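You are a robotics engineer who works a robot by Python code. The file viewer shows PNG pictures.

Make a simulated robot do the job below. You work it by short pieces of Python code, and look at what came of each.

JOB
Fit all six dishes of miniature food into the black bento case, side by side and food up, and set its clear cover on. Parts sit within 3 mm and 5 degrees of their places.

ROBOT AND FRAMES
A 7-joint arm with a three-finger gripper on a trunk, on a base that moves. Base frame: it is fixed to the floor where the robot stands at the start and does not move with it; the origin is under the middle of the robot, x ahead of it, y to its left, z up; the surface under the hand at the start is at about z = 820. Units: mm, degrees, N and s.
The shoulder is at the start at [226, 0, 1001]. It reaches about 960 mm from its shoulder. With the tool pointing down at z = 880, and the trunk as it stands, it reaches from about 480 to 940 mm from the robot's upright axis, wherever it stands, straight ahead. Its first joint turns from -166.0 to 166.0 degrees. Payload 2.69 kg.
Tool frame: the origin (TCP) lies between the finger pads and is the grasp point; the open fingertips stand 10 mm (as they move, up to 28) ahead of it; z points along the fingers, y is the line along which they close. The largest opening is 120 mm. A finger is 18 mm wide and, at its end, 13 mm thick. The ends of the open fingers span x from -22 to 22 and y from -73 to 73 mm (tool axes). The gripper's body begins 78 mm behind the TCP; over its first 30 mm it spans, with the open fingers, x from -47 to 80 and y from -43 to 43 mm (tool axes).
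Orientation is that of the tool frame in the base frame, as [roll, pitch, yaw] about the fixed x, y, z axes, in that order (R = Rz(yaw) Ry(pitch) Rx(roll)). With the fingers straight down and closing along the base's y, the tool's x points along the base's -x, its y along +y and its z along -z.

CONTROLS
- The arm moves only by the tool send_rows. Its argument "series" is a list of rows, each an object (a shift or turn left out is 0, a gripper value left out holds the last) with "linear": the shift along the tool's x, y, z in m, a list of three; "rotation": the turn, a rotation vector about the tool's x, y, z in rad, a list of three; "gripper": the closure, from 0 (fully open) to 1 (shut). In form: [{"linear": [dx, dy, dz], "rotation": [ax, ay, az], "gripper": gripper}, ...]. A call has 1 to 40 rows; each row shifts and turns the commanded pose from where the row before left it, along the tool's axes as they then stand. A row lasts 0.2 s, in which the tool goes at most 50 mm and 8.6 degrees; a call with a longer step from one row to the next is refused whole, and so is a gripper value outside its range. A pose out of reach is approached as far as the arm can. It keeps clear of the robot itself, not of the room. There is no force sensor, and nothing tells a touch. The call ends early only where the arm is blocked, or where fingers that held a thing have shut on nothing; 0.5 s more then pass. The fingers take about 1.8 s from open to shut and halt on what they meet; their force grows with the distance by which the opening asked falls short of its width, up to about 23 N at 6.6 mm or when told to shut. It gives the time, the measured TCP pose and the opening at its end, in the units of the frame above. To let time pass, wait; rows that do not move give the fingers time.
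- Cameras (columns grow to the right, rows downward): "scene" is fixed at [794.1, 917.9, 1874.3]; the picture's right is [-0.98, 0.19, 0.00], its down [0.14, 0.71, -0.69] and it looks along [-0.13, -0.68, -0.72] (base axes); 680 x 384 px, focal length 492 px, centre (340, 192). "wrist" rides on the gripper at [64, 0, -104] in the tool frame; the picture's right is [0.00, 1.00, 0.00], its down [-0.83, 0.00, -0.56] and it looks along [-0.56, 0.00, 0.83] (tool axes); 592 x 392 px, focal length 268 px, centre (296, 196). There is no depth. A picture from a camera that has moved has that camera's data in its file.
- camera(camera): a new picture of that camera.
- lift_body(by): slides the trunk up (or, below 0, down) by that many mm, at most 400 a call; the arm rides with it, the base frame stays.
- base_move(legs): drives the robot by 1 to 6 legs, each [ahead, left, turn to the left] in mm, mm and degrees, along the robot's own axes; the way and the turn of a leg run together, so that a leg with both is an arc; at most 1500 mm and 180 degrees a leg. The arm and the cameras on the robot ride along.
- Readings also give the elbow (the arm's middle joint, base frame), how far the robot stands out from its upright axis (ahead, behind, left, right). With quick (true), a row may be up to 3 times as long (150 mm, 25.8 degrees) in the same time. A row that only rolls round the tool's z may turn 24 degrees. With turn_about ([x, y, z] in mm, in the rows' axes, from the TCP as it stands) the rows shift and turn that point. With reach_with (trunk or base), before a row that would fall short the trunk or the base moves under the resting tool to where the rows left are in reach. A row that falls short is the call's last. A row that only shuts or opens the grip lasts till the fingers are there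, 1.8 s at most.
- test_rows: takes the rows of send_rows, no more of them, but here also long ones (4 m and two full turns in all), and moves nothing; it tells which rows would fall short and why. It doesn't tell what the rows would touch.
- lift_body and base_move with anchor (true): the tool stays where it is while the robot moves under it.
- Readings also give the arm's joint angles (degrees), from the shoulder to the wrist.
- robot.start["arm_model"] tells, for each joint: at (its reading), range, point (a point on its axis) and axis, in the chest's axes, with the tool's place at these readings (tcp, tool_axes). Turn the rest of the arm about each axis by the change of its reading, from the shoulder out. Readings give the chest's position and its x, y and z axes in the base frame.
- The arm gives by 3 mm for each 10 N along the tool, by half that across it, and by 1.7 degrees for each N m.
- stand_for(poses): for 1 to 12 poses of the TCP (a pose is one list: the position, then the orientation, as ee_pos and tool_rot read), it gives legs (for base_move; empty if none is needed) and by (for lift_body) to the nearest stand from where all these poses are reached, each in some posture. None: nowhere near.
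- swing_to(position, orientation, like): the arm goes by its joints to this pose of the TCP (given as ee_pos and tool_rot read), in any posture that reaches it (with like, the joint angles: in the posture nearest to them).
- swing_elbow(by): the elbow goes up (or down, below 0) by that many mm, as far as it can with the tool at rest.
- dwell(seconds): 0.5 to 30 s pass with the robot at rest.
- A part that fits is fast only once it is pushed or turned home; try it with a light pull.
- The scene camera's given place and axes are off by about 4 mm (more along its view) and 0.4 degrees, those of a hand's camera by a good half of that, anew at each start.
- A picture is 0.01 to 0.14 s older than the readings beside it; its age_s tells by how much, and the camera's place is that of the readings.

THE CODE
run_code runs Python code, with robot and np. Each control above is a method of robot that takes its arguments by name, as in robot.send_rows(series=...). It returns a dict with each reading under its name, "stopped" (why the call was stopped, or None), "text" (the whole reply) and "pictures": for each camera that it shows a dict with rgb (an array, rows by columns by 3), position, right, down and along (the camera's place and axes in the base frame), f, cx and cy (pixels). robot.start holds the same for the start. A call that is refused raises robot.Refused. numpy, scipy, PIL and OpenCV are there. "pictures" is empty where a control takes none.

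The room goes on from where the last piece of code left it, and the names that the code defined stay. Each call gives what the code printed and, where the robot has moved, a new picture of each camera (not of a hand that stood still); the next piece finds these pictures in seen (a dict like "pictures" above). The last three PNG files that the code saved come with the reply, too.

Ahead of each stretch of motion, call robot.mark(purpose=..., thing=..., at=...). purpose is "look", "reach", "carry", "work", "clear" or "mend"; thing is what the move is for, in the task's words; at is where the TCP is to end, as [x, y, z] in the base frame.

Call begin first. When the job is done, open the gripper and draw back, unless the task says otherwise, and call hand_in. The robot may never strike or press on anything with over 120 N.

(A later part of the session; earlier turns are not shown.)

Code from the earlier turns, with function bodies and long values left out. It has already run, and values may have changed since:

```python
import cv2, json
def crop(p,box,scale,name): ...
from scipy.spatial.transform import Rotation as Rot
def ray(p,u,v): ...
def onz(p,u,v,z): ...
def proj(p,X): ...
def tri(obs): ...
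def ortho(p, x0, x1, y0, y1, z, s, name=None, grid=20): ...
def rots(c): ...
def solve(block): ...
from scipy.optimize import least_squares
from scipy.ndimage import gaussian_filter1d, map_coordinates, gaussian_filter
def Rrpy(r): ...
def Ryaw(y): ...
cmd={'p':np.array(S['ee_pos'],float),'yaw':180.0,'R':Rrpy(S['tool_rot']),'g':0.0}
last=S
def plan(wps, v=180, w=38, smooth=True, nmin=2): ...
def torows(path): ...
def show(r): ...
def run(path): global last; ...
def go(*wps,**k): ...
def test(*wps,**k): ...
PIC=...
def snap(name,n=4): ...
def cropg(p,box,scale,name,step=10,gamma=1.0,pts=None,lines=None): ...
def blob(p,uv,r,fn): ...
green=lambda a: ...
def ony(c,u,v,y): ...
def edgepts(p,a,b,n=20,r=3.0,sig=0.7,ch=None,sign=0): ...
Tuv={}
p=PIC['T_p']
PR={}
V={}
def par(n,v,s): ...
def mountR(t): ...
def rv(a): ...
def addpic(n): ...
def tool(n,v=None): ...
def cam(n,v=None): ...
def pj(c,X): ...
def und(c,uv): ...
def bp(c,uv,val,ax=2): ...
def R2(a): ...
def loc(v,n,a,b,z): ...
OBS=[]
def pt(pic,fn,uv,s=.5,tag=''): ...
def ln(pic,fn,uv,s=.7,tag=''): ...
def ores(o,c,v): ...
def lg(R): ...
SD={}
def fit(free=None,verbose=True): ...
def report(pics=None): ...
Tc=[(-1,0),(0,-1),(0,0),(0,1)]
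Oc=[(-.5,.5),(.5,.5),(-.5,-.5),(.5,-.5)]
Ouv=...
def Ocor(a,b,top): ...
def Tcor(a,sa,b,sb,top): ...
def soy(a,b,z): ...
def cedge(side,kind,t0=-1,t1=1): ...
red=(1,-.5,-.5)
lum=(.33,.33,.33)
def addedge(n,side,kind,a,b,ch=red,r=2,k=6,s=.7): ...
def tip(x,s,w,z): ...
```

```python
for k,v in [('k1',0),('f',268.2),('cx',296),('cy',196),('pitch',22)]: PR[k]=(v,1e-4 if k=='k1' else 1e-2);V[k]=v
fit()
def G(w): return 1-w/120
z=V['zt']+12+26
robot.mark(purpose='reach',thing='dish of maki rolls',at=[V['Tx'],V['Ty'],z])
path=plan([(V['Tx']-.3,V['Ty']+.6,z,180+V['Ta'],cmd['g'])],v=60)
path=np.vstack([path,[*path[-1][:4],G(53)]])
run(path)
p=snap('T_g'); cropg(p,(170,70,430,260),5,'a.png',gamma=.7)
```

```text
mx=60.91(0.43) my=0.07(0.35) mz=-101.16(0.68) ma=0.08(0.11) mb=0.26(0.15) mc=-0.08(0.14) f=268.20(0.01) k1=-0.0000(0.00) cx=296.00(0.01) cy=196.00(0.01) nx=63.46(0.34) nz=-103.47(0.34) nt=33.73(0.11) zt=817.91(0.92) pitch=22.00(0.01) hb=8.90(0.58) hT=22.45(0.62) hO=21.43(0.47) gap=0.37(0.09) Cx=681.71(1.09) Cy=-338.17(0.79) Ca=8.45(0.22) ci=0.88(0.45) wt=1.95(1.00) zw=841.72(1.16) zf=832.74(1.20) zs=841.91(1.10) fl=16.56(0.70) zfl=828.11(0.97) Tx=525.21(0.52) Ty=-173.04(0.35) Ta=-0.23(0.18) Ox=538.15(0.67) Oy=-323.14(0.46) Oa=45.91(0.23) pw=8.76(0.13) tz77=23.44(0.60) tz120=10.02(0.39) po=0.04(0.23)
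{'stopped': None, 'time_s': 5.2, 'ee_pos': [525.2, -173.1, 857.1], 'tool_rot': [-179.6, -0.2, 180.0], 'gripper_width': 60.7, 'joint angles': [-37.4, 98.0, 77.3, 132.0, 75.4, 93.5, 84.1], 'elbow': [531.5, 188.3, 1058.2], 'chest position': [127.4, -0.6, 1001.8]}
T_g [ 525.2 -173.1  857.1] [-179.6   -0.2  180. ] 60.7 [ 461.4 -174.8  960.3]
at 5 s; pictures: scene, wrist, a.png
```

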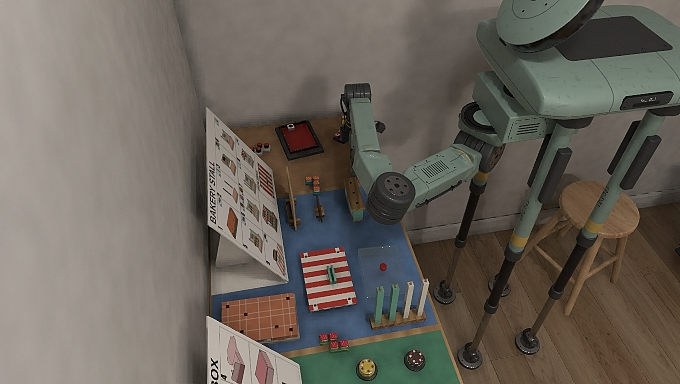

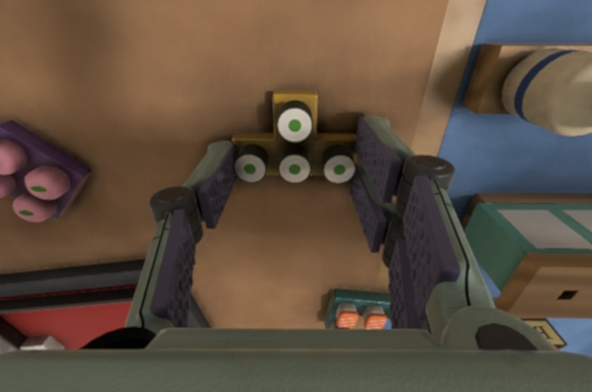

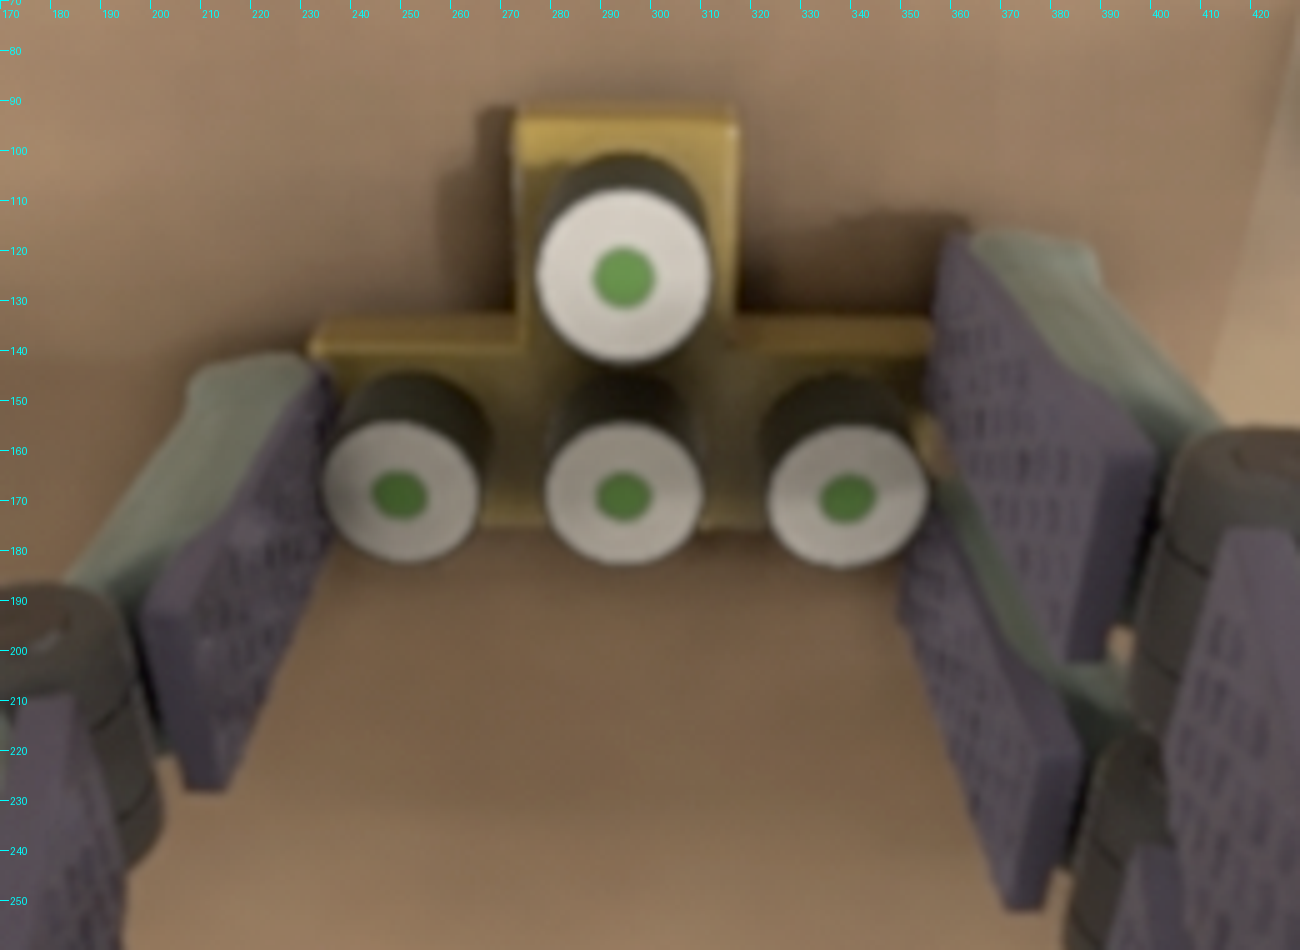

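```python
t=loc(V,'C',33,-33,0);print(t)
x0,y0=cmd['p'][:2];yaw=180+V['Ca']
wps=[(x0,y0,895,cmd['yaw'],cmd['g']),(x0+25,y0-25,915,cmd['yaw']+1,cmd['g']),(t[0]-15,t[1]+15,915,yaw,cmd['g']),(t[0],t[1],892,yaw,cmd['g'])]
test(*wps)
robot.mark(purpose='carry',thing='dish of maki rolls',at=[t[0],t[1],871])
go(*wps,v=150)
p=snap('T_c'); cropg(p,(0,0,592,392),2,'a.png',gamma=.6,step=20)
```

```text
[ 719.2  -365.96    0.  ]
every row is in reach
{'stopped': 'stopped in row 5: the held thing left the tool; the commanded pose is now the measured one', 'time_s': 6.5, 'ee_pos': [572.8, -221.1, 914.9], 'tool_rot': [179.7, 0.0, -178.0], 'gripper_width': 53.1, 'joint angles': [-28.1, 103.3, 74.6, 116.6, 71.1, 97.7, 86.5], 'elbow': [548.5, 132.4, 1091.7], 'chest position': [127.6, -0.9, 1001.7]}
time_s: 6.5
ee_pos: [572.8, -221.1, 914.9]
tool_rot: [179.7, 0.0, -178.0]
gripper_width: 53.1
joint angles: [-28.1, 103.3, 74.6, 116.6, 71.1, 97.7, 86.5]
elbow: [548.5, 132.4, 1091.7]
joints allow a turn about the tool's z of: [90.0, -260.0]
trunk travel left (down, up): [-578.0, 35.0]
robot x, y, heading: [1.7, -0.0, -0.2]
stands out: [638.0, 306.0, 306.0, 306.0]
chest position: [127.6, -0.9, 1001.7]
chest axes: [[1.0, 0.0, -0.0002], [0.0, 1.0, 0.0003], [0.0002, -0.0003, 1.0]]
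stopped in row 5: the held thing left the tool; the commanded pose is now the measured one
T_c [ 572.8 -221.1  914.9] [ 179.7    0.  -178. ] 53.1 [ 509.2 -225.4 1018.3]
at 7 s; pictures: scene, wrist, a.png
```

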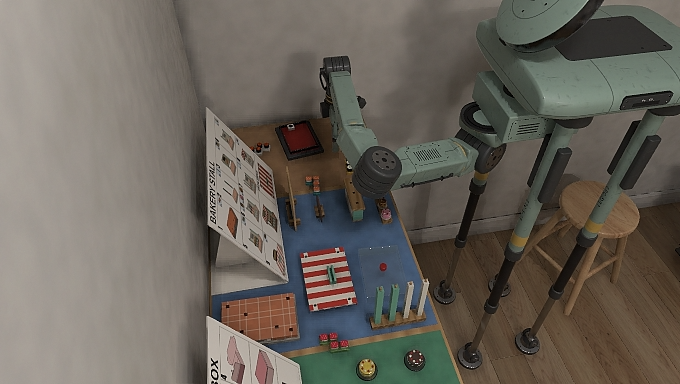

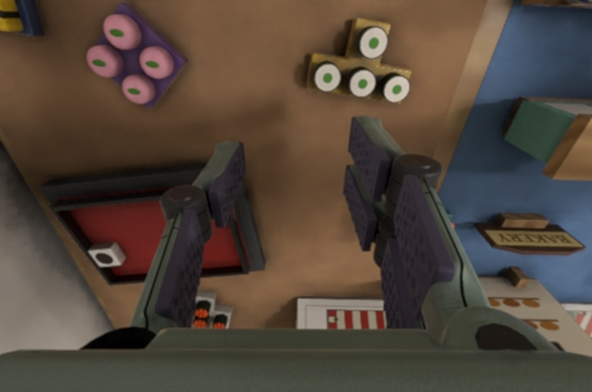

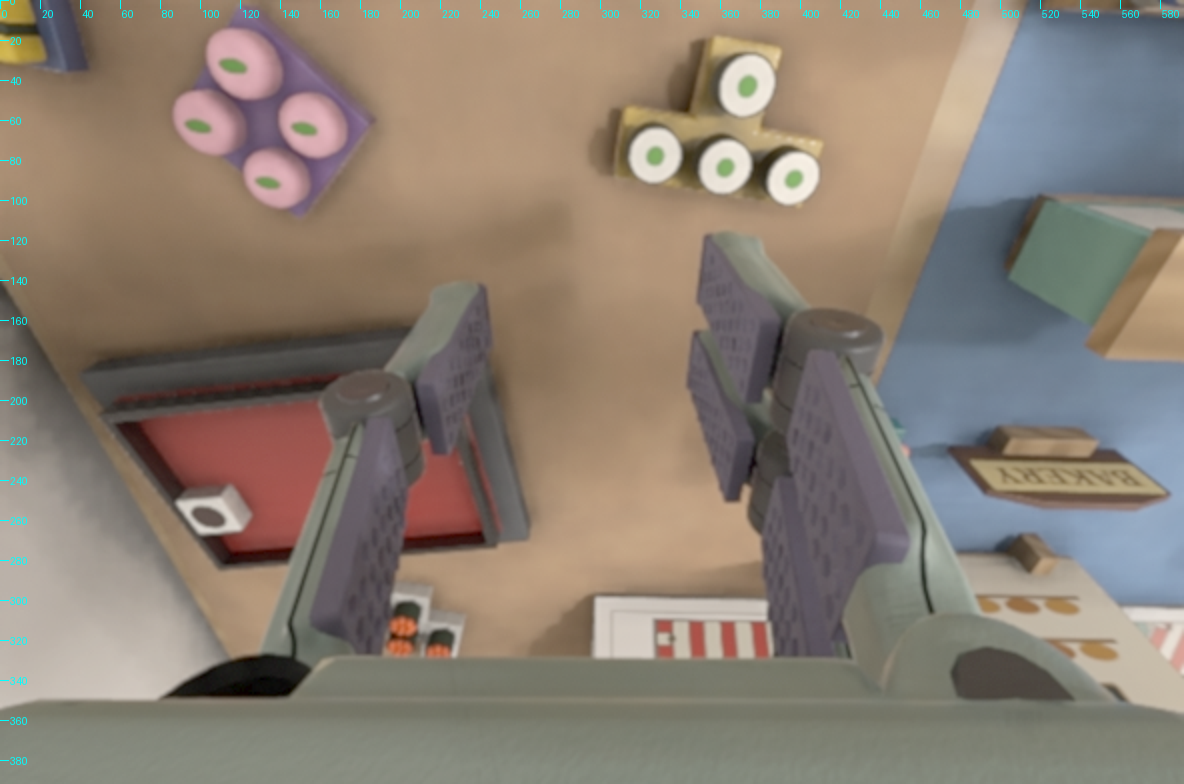

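```python
def sync(r):
    y=r['tool_rot'][2];y+=360*np.round((cmd['yaw']-y)/360)
    cmd.update(p=np.array(r['ee_pos'],float),yaw=y,R=Rrpy(r['tool_rot']))
sync(last);PIC['T_c']['cp']=cmd['p'].copy();PIC['T_c']['cyaw']=cmd['yaw']
p=PIC['T_g'];c=cam('tool')
uv=[blob(p,a,11,green) for a in [(294.7,125.5),(250,169),(294.7,169),(339.5,169.5)]]
def pose_fit(c,model,uv,x0,R0):
    f=lambda x:np.r_[(pj(c,x[:3]+model@(rv(x[3:])@R0).T)-uv).ravel()/.1,x[3:5]/3]
    s=least_squares(f,np.r_[x0,0,0,0]);return s.x,s.fun
Rt=Ryaw(180).as_matrix().T
print(pose_fit(c,np.array([[a*22,b*22,0] for a,b in Tc],float),np.array(uv),[0,0,15],Rt))
for a,b in [((359,122),(355.5,148)),((353,170),(350,190))]:
    e=edgepts(p,a,b,5,2.5,ch=(-.5,-.5,1));print(e,bp(c,e,26))
cropg(p,(195,120,285,235),9,'a.png',gamma=.5)
cropg(p,(315,105,410,215),9,'b.png',gamma=.5)
cropg(PIC['T_c'],(190,100,410,260),5,'c.png',gamma=.6)
```

```text
(array([-0.92, -0.62, 15.97, -0.55, -0.69,  0.16]), array([ 0.08,  0.03,  0.08, -0.08, -0.28,  0.2 ,  0.12, -0.15, -0.18, -0.23]))
[[358.21 121.89]
 [356.64 128.3 ]
 [356.26 134.87]
 [355.19 141.34]
 [354.81 147.91]] [[19.59 29.82 26.  ]
 [16.43 29.47 26.  ]
 [13.1  29.7  26.  ]
 [ 9.72 29.59 26.  ]
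 [ 6.2  29.83 26.  ]]
[[354.88 170.28]
 [353.63 175.21]
 [350.12 179.79]
 [350.06 184.9 ]
 [349.51 189.93]] [[ -6.61  31.43  26.  ]
 [ -9.61  31.13  26.  ]
 [-12.47  29.55  26.  ]
 [-15.72  29.88  26.  ]
 [-19.01  29.95  26.  ]]
at 7 s; pictures: a.png, b.png, c.png
```

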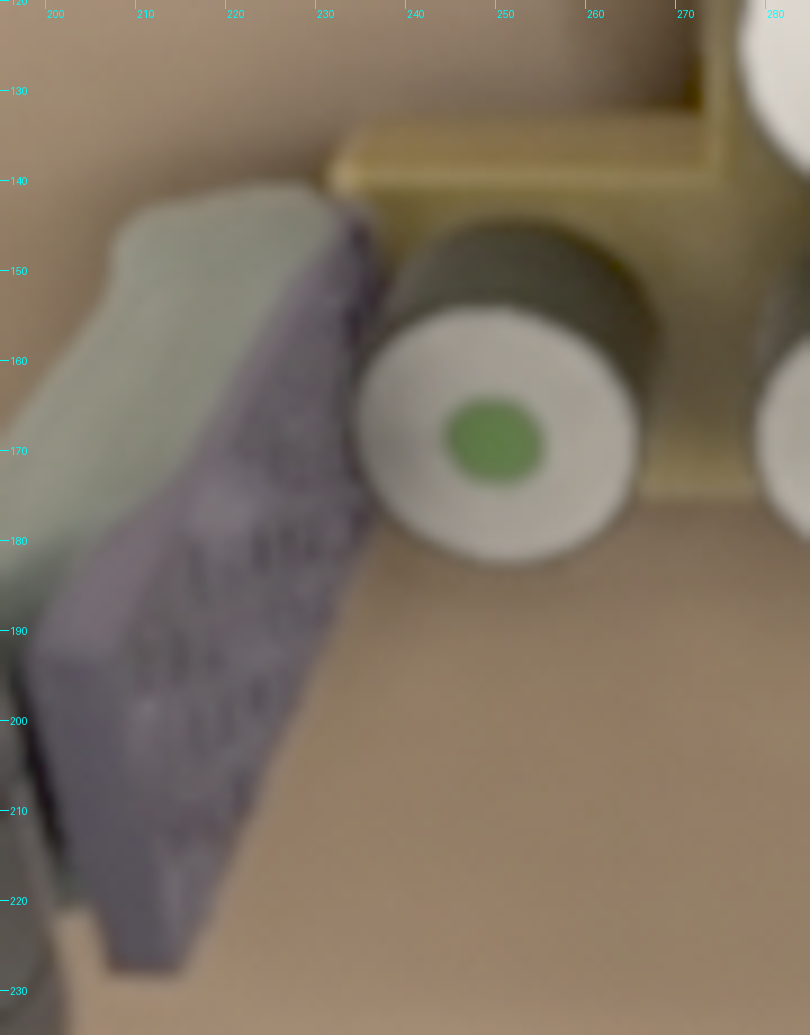

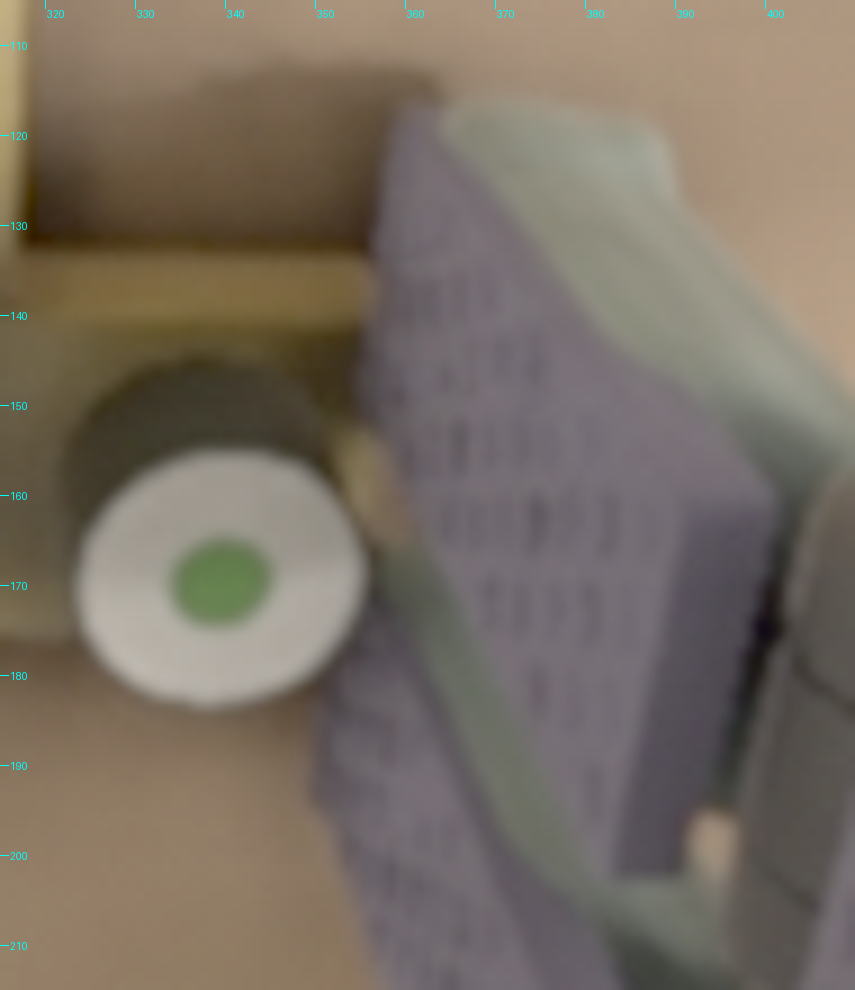

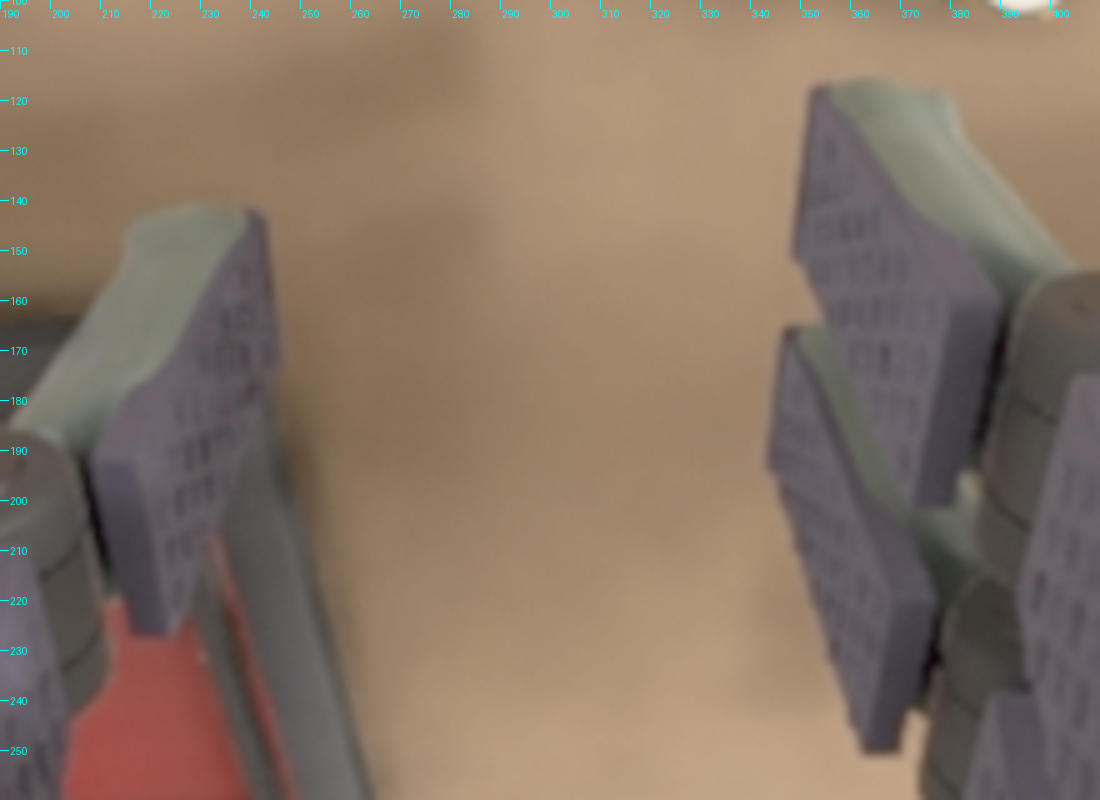

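```python
n='T_c';p=PIC[n];addpic(n)
for k in 'xyz': PR[f'{n}.{k}']=(0,3)
for k in 'abc': PR[f'{n}.{k}']=(0,1)
for k,v,s in [('T2x',530,20),('T2y',-174,20),('T2a',-10,10)]: par(k,v,s)
for c_,uv in zip(Tc,[(373.5,43),(327.5,78),(362.5,83.5),(397,89.5)]): pt(n,lambda v,c=c_:loc(v,'T2',c[0]*v['pitch'],c[1]*v['pitch'],v['zt']+v['hT']),blob(p,uv,10,green),.15,'T')
for c_,uv in zip(Oc,[(117,33),(152,64.5),(99,63),(134,91.5)]): pt(n,lambda v,c=c_:loc(v,'O',c[0]*v['pitch'],c[1]*v['pitch'],v['zt']+v['hO']),blob(p,uv,9,green),.2,'O')
def autoedge(n,side,kind,t0,t1,ch=red,r=2.5,k=6,s=.7,sign=0):
    a,b=pj(cam(n),cedge(side,kind,t0,t1)(V));e=edgepts(PIC[n],a,b,k,r,ch=ch,sign=sign)
    if len(e): ln(n,cedge(side,kind),e,s,side+kind)
fit(lambda k:k.startswith(n) or k.startswith('T2'),False)
pt(n,soy(0,0,'zs'),(104,258.2),.4,'soy')
for a in [('N','in',-.8,.3),('W','floor',-.8,-.1),('F','floor',.5,.85),('N','flb',-.9,.5),('E','flb',0,.8),('E','in',.1,.7)]: autoedge(n,*a)
n='T_g';p=PIC[n];addpic(n)
for c_,uv in zip([Oc[1],Oc[3]],[(39,189),(26,212)]): pt(n,lambda v,c=c_:loc(v,'O',c[0]*v['pitch'],c[1]*v['pitch'],v['zt']+v['hO']),blob(p,uv,10,green),.2,'O')
for a in [('N','in',-.4,.6),('N','flb',-.4,.6)]: autoedge(n,*a)
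par('tz53',26,5)
for x,s,uv in [((0,1),-1,(242.7,142)),((0,-1),-1,(246,173.5)),((13,1),1,(352.3,117.3)),((13,-1),1,(348.3,151.3)),((-13,1),1,(346.8,165.3)),((-13,-1),1,(343.2,193.3))]: pt('tool',tip(x,s,53.1,'tz53'),uv,.6,'53')
PR['pitch']=(22,1)
fit();report()
```

```text
mx=61.21(0.38) my=0.14(0.30) mz=-101.46(0.64) ma=0.10(0.10) mb=0.23(0.13) mc=-0.08(0.12) f=268.20(0.01) k1=-0.0000(0.00) cx=296.00(0.01) cy=196.00(0.01) nx=63.52(0.31) nz=-103.50(0.31) nt=33.74(0.09) zt=818.89(0.96) pitch=22.00(0.08) hb=8.62(0.54) hT=22.03(0.57) hO=21.18(0.41) gap=0.37(0.09) Cx=681.19(1.04) Cy=-337.99(0.75) Ca=8.57(0.18) ci=0.90(0.41) wt=1.75(0.89) zw=842.92(0.98) zf=833.73(1.14) zs=842.97(1.03) fl=16.63(0.54) zfl=829.35(1.00) Tx=525.07(0.48) Ty=-173.12(0.29) Ta=-0.22(0.16) Ox=538.01(0.59) Oy=-323.15(0.56) Oa=45.88(0.18) pw=8.84(0.10) tz77=23.64(0.59) tz120=10.06(0.39) po=0.29(0.18) T2x=543.80(0.51) T2y=-181.25(0.36) T2a=-6.51(0.19) tz53=26.59(0.63)
start [ 0.26 -0.58  0.04 -0.01 -0.01  0.12] {'T': (0.0, 0.06), 'O': (-0.04, 0.12), 'soy': (0.18, 0.04), 'Nin': (-0.17, 0.1), 'Ein': (0.13, 0.06), 'Ffloor': (0.32, 0.06), 'Nflb': (0.25, 0.15), 'Fout': (-0.26, 0.11), 'Eflb': (0.12, 0.08)}
T_h [-0.43 -0.6   0.09 -0.23  0.23  0.03] {'T': (0.01, 0.06), 'O': (0.01, 0.05), 'soy': (0.16, 0.02), 'Nin': (-0.04, 0.06), 'Wfloor': (-0.12, 0.09), 'Ffloor': (0.13, 0.03), 'Nflb': (0.32, 0.12), 'Ein': (-0.09, 0.1), 'Fout': (0.14, 0.09), 'Eflb': (0.06, 0.13)}
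T_p [ 0.45 -1.06 -0.02 -0.22  0.16  0.04] {'T': (-0.02, 0.02), 'O': (0.01, 0.06), 'Ob': (0.06, 0.45), 'Tb': (0.27, 0.48), 'soy': (0.19, 0.06), 'soyc': (-0.15, 0.72), 'Nin': (0.05, 0.06), 'Wfloor': (-0.27, 0.12), 'Ffloor': (0.2, 0.12), 'Nflb': (0.12, 0.12), 'Nfl': (0.02, 0.18)}
T_g [-0.25 -0.96  0.44 -0.23  0.14  0.25] {'O': (-0.01, 0.05), 'Nin': (0.04, 0.13), 'Nflb': (-0.05, 0.08)}
T_c [ 0.18 -0.44 -0.4   0.38 -0.03  0.09] {'T': (-0.0, 0.02), 'O': (-0.01, 0.03), 'soy': (0.26, 0.25), 'Nin': (0.17, 0.39), 'Wfloor': (-0.05, 0.06), 'Ffloor': (0.07, 0.07), 'Nflb': (-0.39, 0.26), 'Eflb': (-0.21, 0.12), 'Ein': (-0.1, 0.12)}
tool [0 0 0 0 0 0] {'77': (-0.04, 0.39), '120': (0.04, 0.57), '53': (0.05, 0.31)}
at 7 s; pictures: none, as the robot has not moved
```

```python
x,y,yaw=V['T2x'],V['T2y']+.5,180+V['T2a']
robot.mark(purpose='mend',thing='dish of maki rolls',at=[x,y,858.7])
path=plan([(x+12,y-14,900,yaw+3,G(74)),(x,y,882,yaw,G(74)),(x,y,858.7,yaw,G(74))],v=70)
path=np.vstack([path,path[-1],[*path[-1][:4],G(53)]])
run(path)
p=snap('T_g2'); cropg(p,(170,70,430,260),5,'a.png',gamma=.7)
def inhandT(p,guess=[(295,122),(251,165),(295,165),(339,165)]):
    uv=[blob(p,a,12,green) for a in guess]
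    x,r=pose_fit(cam('tool'),np.array([[a*22,b*22,0] for a,b in Tc],float),np.array(uv),[0,0,15],Rt);print(x,r);return x,uv
inhandT(p);inhandT(PIC['T_g'])
```

```text
{'stopped': None, 'time_s': 9.5, 'ee_pos': [544.0, -180.5, 858.4], 'tool_rot': [180.0, -0.1, 173.4], 'gripper_width': 59.2, 'joint angles': [-35.5, 97.6, 77.7, 128.3, 76.4, 94.8, 92.5], 'elbow': [539.5, 175.8, 1053.2], 'chest position': [127.4, -0.6, 1001.8]}
T_g2 [ 544.  -180.5  858.4] [180.   -0.1 173.4] 59.2 [ 480.7 -174.1  961.6]
[-0.31  0.52 17.99 -0.08  0.23  0.38] [ 0.   -0.01  0.01 -0.04 -0.01  0.1  -0.   -0.05 -0.03  0.08]
[-0.71 -0.59 15.63 -0.53 -0.73  0.17] [ 0.08  0.03  0.08 -0.08 -0.28  0.2   0.12 -0.16 -0.18 -0.24]
at 10 s; pictures: scene, wrist, a.png
```

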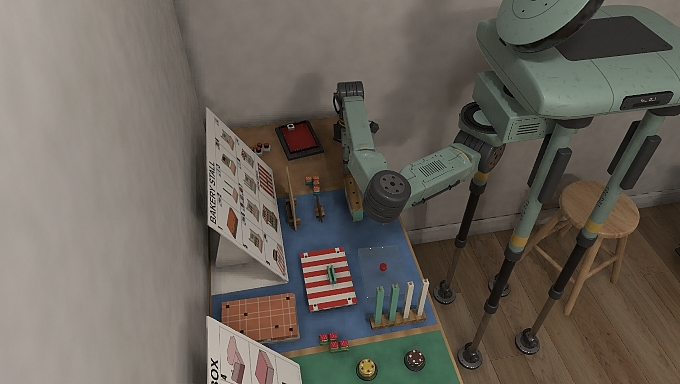

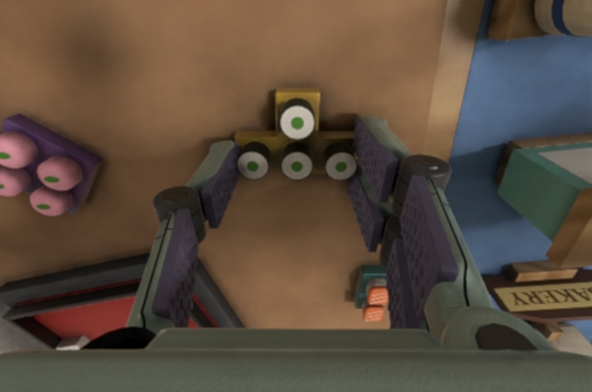

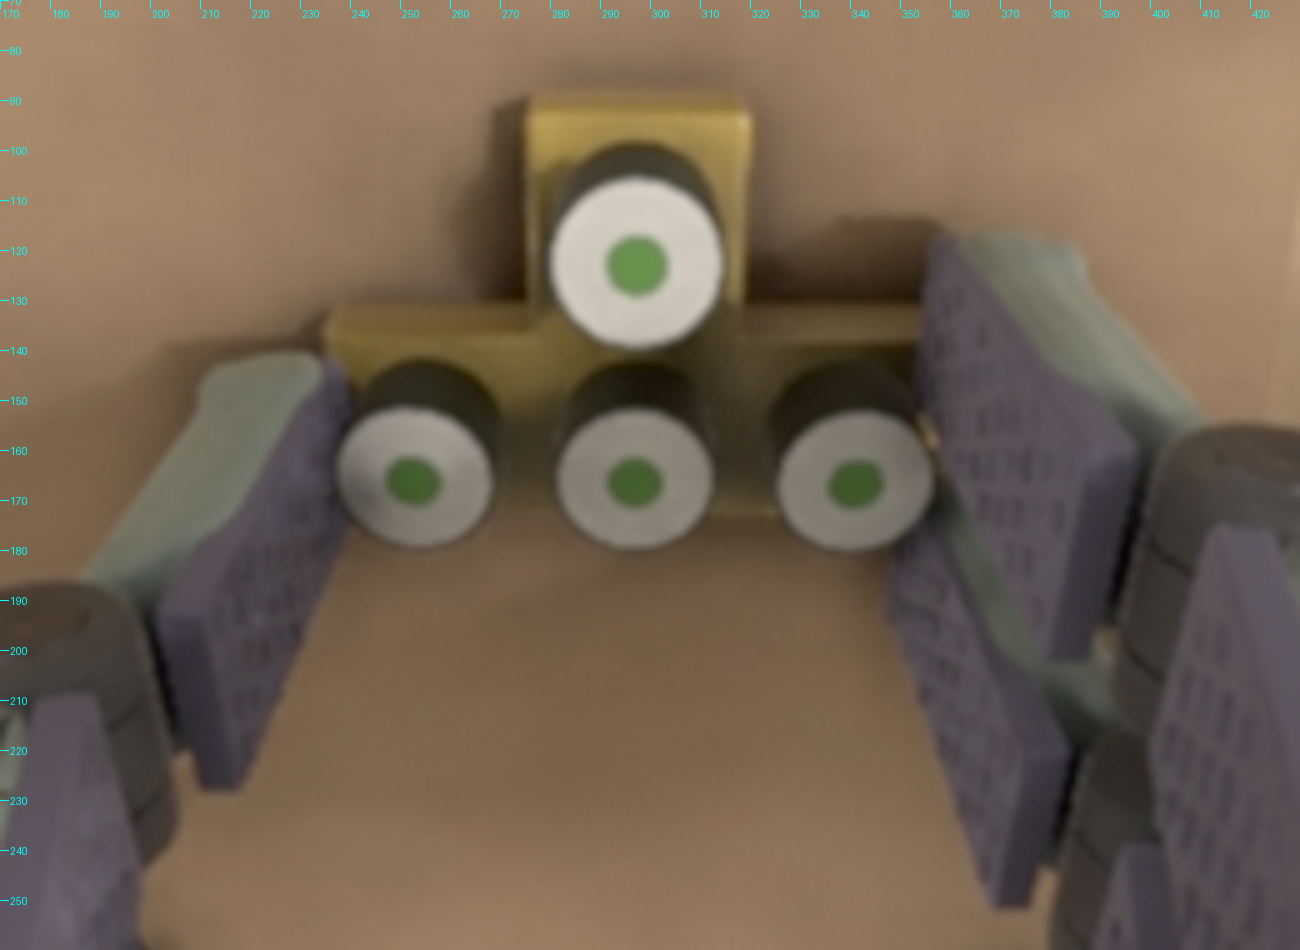

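```python
t=loc(V,'C',33,-33,0)
robot.mark(purpose='carry',thing='dish of maki rolls',at=[t[0],t[1],873.5])
go((*cmd['p'][:2],866,cmd['yaw'],cmd['g']),v=30)
p=snap('T_l');inhandT(p)
```

```text
{'stopped': None, 'time_s': 10.5, 'ee_pos': [542.8, -179.8, 865.4], 'tool_rot': [180.0, -0.1, 173.4], 'gripper_width': 59.2, 'joint angles': [-35.6, 98.0, 76.8, 128.0, 75.5, 95.2, 92.6], 'elbow': [536.2, 178.0, 1060.3], 'chest position': [127.4, -0.6, 1001.8]}
T_l [ 542.8 -179.8  865.4] [180.   -0.1 173.4] 59.2 [ 481.3 -174.3  969.1]
[-0.34  0.54 18.05 -0.03  0.04  0.34] [ 0.1  -0.    0.15  0.01 -0.4   0.07  0.15 -0.08 -0.01  0.01]
at 11 s; pictures: scene, wrist
```

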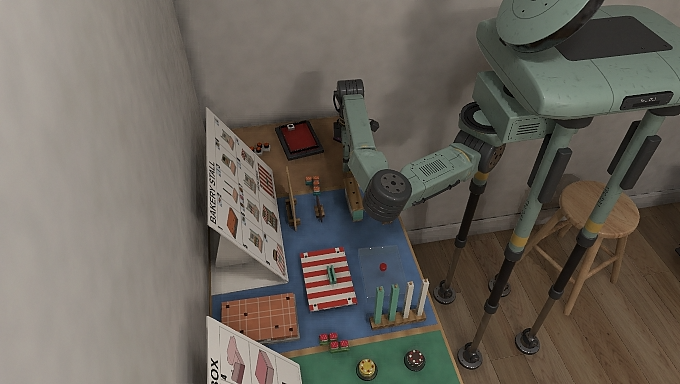

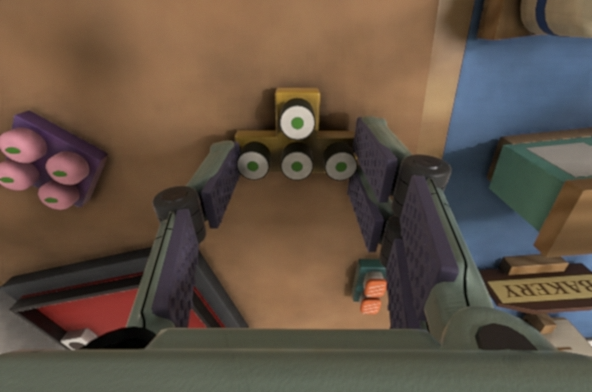

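```python
x0,y0=cmd['p'][:2];yaw=180+V['Ca']+.35
wps=[(x0+5,y0-5,885,cmd['yaw'],cmd['g']),(x0+35,y0-35,902,cmd['yaw']+3,cmd['g']),(t[0]-15,t[1]+15,902,yaw,cmd['g']),(t[0],t[1],891,yaw,cmd['g'])]
go(*wps,v=130)
p=snap('T_c2'); cropg(p,(100,0,592,260),3,'a.png',gamma=.55,step=20);inhandT(p)
```

```text
{'stopped': None, 'time_s': 13.5, 'ee_pos': [718.6, -367.2, 891.5], 'tool_rot': [180.0, 0.3, -171.3], 'gripper_width': 59.2, 'joint angles': [0.3, 101.7, 86.4, 71.4, 80.2, 97.0, 98.7], 'elbow': [574.7, -36.0, 1075.9], 'chest position': [127.4, -0.6, 1001.8]}
T_c2 [ 718.6 -367.2  891.5] [ 180.     0.3 -171.3] 59.2 [ 654.6 -378.8  993.5]
[-0.32  0.55 18.01 -0.04  0.44  0.33] [-0.06 -0.02 -0.08 -0.29  0.24  0.54 -0.1  -0.24 -0.01  0.15]
at 14 s; pictures: scene, wrist, a.png
```

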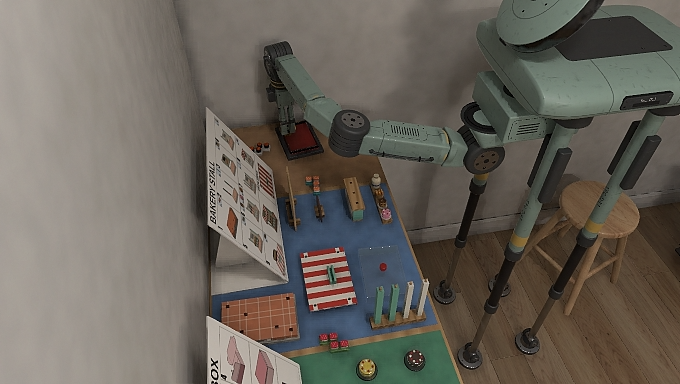

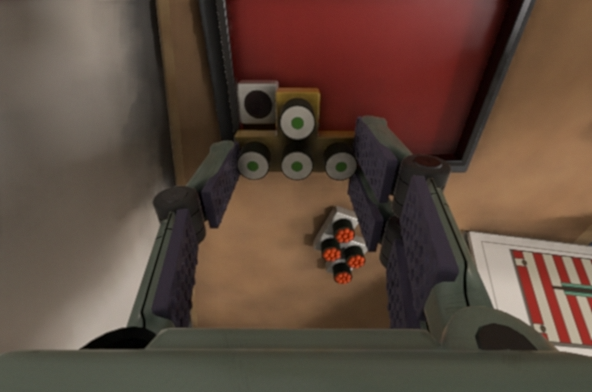

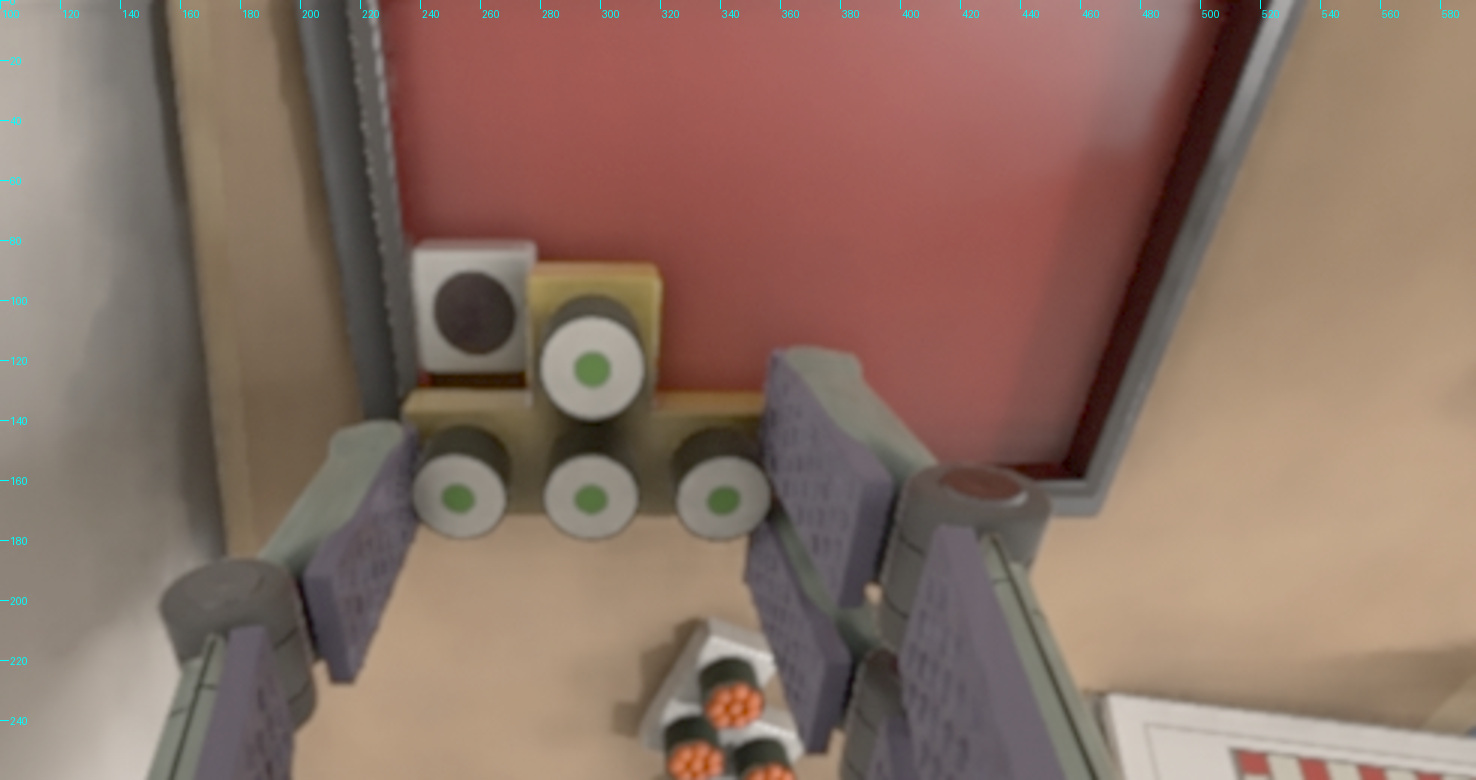

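```python
n='T_c2';p=PIC[n];addpic(n)
def caselines(n,kinds=('in','floor','out')):
    return [pj(cam(n),cedge(s,k)(V)) for s in 'NFWE' for k in kinds]+[pj(cam(n),[soy(a,b,'zs')(V) for a,b in [(-1,-1),(-1,1),(1,1),(1,-1),(-1,-1)]])]
cropg(p,(205,55,335,150),9,'a.png',gamma=.5)
cropg(p,(410,90,520,190),9,'b.png',gamma=.5)
cropg(p,(200,0,550,190),4,'c.png',gamma=.5,lines=caselines(n))
```

```text
at 14 s; pictures: a.png, b.png, c.png
```

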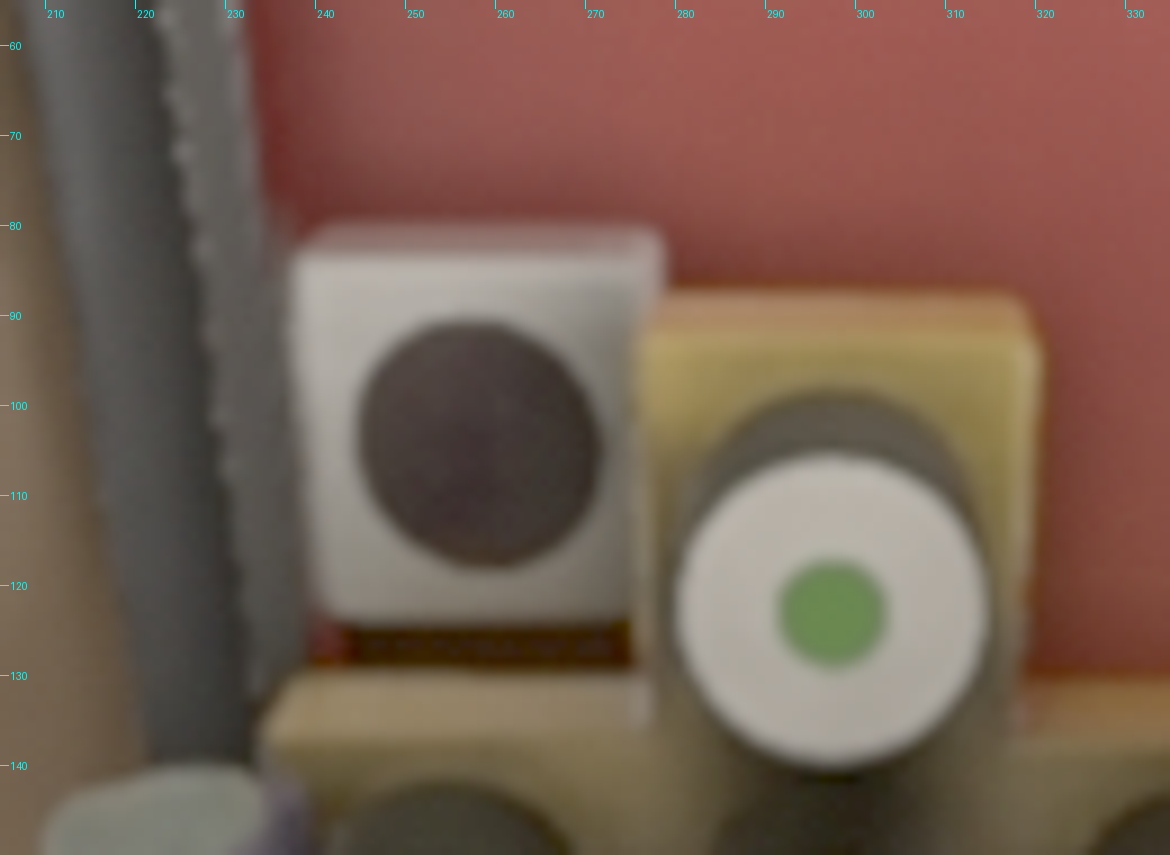

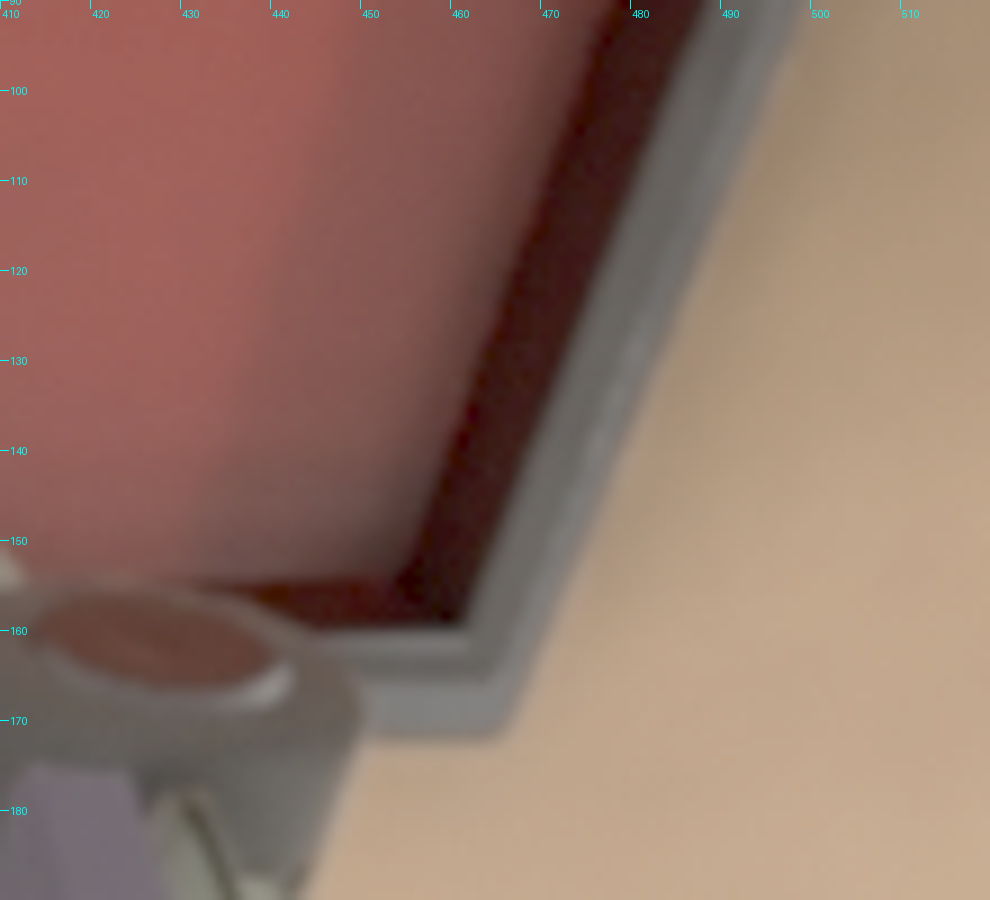

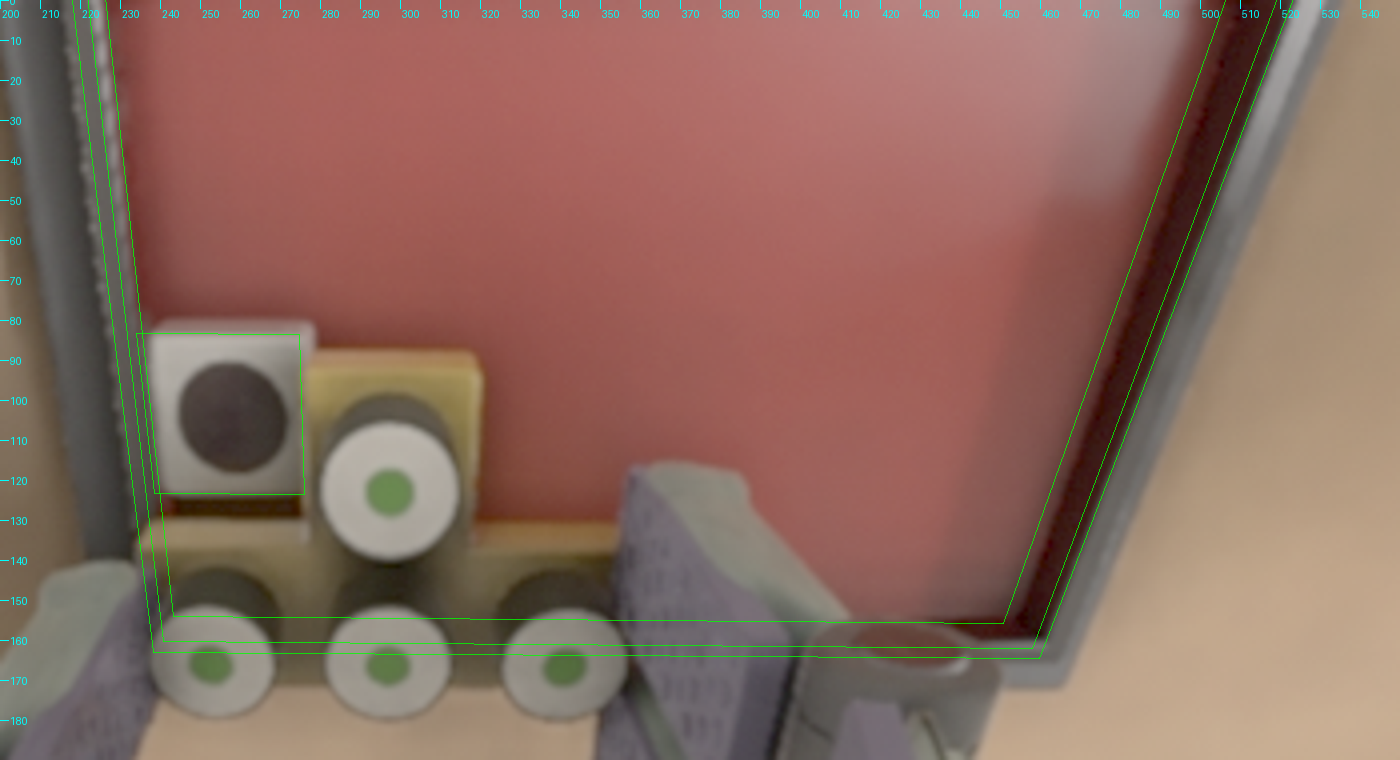

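```python
OBS[:]=[o for o in OBS if o['tag']!='Fout']
def soyobs(n,r=3,angs=None,s=.12):
    # centre of the dark soy disc from its rim
    p=PIC[n];c=cam(n);C=soy(0,0,'zs')(V);img=p['rgb'].astype(float).mean(2)
    for it in range(2):
        pts=[]
        for a in np.radians(angs if angs is not None else np.arange(0,360,15)):
            rr=np.arange(6.9-r,6.9+r,.05);X=C+np.stack([rr*np.cos(a),rr*np.sin(a),0*rr],1);uv=pj(c,X)-.5
            g=gaussian_filter1d(map_coordinates(img,[uv[:,1],uv[:,0]],order=1),7,order=1);pts.append(X[g.argmax(),:2])
        pts=np.array(pts);f=least_squares(lambda x:np.linalg.norm(pts-x[:2],axis=1)-x[2],[*C[:2],6.9],loss='cauchy',f_scale=.15);C=np.array([*f.x[:2],C[2]]);r=1.5
    print('soy',f.x,np.std(f.fun));pt(n,soy(0,0,'zs'),pj(c,C),s,'soy')
soyobs(n)
addedge(n,'E','in',(462,157),(518,10),lum,2.5,8,.5);addedge(n,'E','floor',(455,152),(505,10),lum,2.5,8,.7)
addedge(n,'F','in',(446,159.8),(458,159.8),lum,2,3,.4);addedge(n,'F','floor',(432,154.5),(450,154.5),lum,2,3,.4)
addedge(n,'W','floor',(228,10),(234,72),red,2,5,.8)
addedge(n,'F','out',(452,165.8),(462,165.8),lum,1.5,3,.7)
def soyedge(a,b,z='zs'): return lambda v:[soy(*a,z)(v),soy(*b,z)(v)]
ln(n,soyedge((1,-1),(1,1)),edgepts(p,(245,124),(272,124),4,2,ch=lum),.6,'soyF')
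ln(n,soyedge((-1,-1),(1,-1)),edgepts(p,(237.5,87),(240.3,120),4,2,ch=lum),.6,'soyW')
ln(n,soyedge((-1,-1),(-1,1),'zf'),edgepts(p,(245,80),(272,80),4,1.5,ch=red),.6,'soyN')
PR['pitch']=(22,.01)
fit();report([n])
def incase(n,x,Rt_):
    # pose of the held dish (origin at food top) in the case frame
    t,R=tool(n);X=t+R@x[:3];Rw=R@rv(x[3:])@Rt_
    ab=R2(-V['Ca'])@(X[:2]-[V['Cx'],V['Cy']]);ang=np.degrees(np.arctan2(Rw[1,0],Rw[0,0]))-V['Ca']
    return ab,X[2]-V['zf'],ang,np.degrees(Rw[:2,2])
xT,_=inhandT(p);print(incase(n,xT,Rt))
print('wall',bp(cam(n),np.array([(157,5),(174,170),(150,5),(163,110)]),V['zt']))
```

```text
soy [ 700.34 -389.55    7.53] 0.03930021129464765
Traceback (most recent call last):
  File "code12", line 63, in fit
    t=Tr(V);t.used=set();picres(n,t);dep[n]=[k for k in names if k in t.used]
                         ~~~~~~^^^^^
  File "code12", line 56, in picres
    e=ores(o,c,v)/o['s'];r.append(e/(1+(e/2.5)**2)**.25)
      ~~~~^^^^^^^
  File "code12", line 42, in ores
    return (und(c,o['uv'])@l[:2]+l[2])*c['f']
            ~~~^^^^^^^^^^^
  File "code12", line 28, in und
    xd=(np.asarray(uv,float)-[c['cx'],c['cy']])/c['f'];x=xd
        ~~~~~~~~~~~~~~~~~~~~^~~~~~~~~~~~~~~~~~
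ValueError: operands could not be broadcast together with shapes (0,) (2,)
at 14 s; pictures: none, as the robot has not moved
```

```python
print([o['tag'] for o in OBS if len(o['uv'])==0]);OBS[:]=[o for o in OBS if len(o['uv'])]
def ln(pic,fn,uv,s=.7,tag=''):
    if len(uv): OBS.append(dict(k='l',pic=pic,fn=fn,uv=np.array(uv,float),s=s,tag=tag))
    else: print('no edge',tag)
fit();report([n])
def incase(n,x,Rt_):
    t,R=tool(n);X=t+R@x[:3];Rw=R@rv(x[3:])@Rt_
    ab=R2(-V['Ca'])@(X[:2]-[V['Cx'],V['Cy']]);ang=np.degrees(np.arctan2(Rw[1,0],Rw[0,0]))-V['Ca']
    return ab,X[2]-V['zf'],ang,np.degrees(Rw[:2,2])
xT,_=inhandT(p);print(incase(n,xT,Rt))
print('wall',bp(cam(n),np.array([(157,5),(174,170),(150,5),(163,110)]),V['zt']))
def tocase(X): return (X[...,:2]-[V['Cx'],V['Cy']])@R2(V['Ca'])
zb=V['zf']+incase(n,xT,Rt)[1]-V['hT']
print('stem edges',tocase(bp(cam(n),edgepts(p,(275.7,95),(276,120),4,2),zb+9)),tocase(bp(cam(n),edgepts(p,(320.7,97),(319.3,126),4,2),zb+9)))
print('bottom edges',tocase(bp(cam(n),edgepts(p,(244,129.5),(272,129.5),3,2),zb)),tocase(bp(cam(n),edgepts(p,(323,130),(350,130.3),3,2),zb)),tocase(bp(cam(n),edgepts(p,(283,87),(314,87.3),3,2),zb)))
```

```text
['soyN']
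mx=61.59(0.36) my=0.28(0.24) mz=-101.18(0.62) ma=0.14(0.08) mb=0.06(0.11) mc=-0.02(0.09) f=268.20(0.01) k1=0.0000(0.00) cx=296.00(0.01) cy=196.00(0.01) nx=63.61(0.30) nz=-103.43(0.30) nt=33.76(0.08) zt=819.24(0.78) pitch=22.00(0.01) hb=8.44(0.53) hT=21.70(0.50) hO=21.05(0.41) gap=0.46(0.08) Cx=681.15(0.52) Cy=-338.08(0.37) Ca=8.87(0.13) ci=1.13(0.14) wt=3.52(0.31) zw=843.64(0.71) zf=834.21(0.73) zs=843.63(0.72) fl=16.51(0.36) zfl=829.73(0.83) Tx=525.16(0.41) Ty=-173.16(0.27) Ta=-0.22(0.13) Ox=538.06(0.45) Oy=-323.10(0.34) Oa=45.82(0.15) pw=8.85(0.10) tz77=23.58(0.59) tz120=10.08(0.39) po=0.26(0.18) T2x=543.85(0.42) T2y=-181.26(0.33) T2a=-6.50(0.17) tz53=26.51(0.63)
T_c2 [ 0.13 -1.54  0.07  0.22 -0.41 -0.26] {'soy': (-0.06, 0.03), 'Ein': (-0.07, 0.57), 'Efloor': (0.03, 0.24), 'Fin': (-0.45, 0.07), 'Ffloor': (-0.09, 0.13), 'Wfloor': (1.55, 0.27), 'Fout': (0.01, 0.06), 'soyF': (-0.01, 0.08), 'soyW': (-0.52, 0.47)}
[-0.35  0.56 18.08 -0.01  0.25  0.38] [-0.06 -0.01 -0.08 -0.29  0.24  0.54 -0.09 -0.24 -0.    0.08]
(array([ 33.26, -34.02]), np.float64(38.7844030144845), np.float64(-0.5981316447395901), array([-0.16, -0.19]))
wall [[ 664.3  -449.18  819.24]
 [ 763.65 -450.33  819.24]
 [ 664.85 -452.81  819.24]
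 [ 720.1  -452.86  819.24]]
stem edges [[  1.97 -43.94]
 [  5.82 -44.59]
 [  9.8  -43.47]
 [ 13.92 -43.59]] [[  2.95 -22.9 ]
 [  7.46 -23.01]
 [ 12.16 -22.92]
 [ 17.05 -22.98]]
bottom edges [[ 22.4  -62.73]
 [ 22.54 -55.15]
 [ 22.56 -47.55]] [[ 23.05 -19.85]
 [ 23.05 -12.52]
 [ 23.05  -5.18]] [[  0.65 -40.91]
 [  0.7  -33.21]
 [  0.85 -25.5 ]]
at 14 s; pictures: none, as the robot has not moved
```

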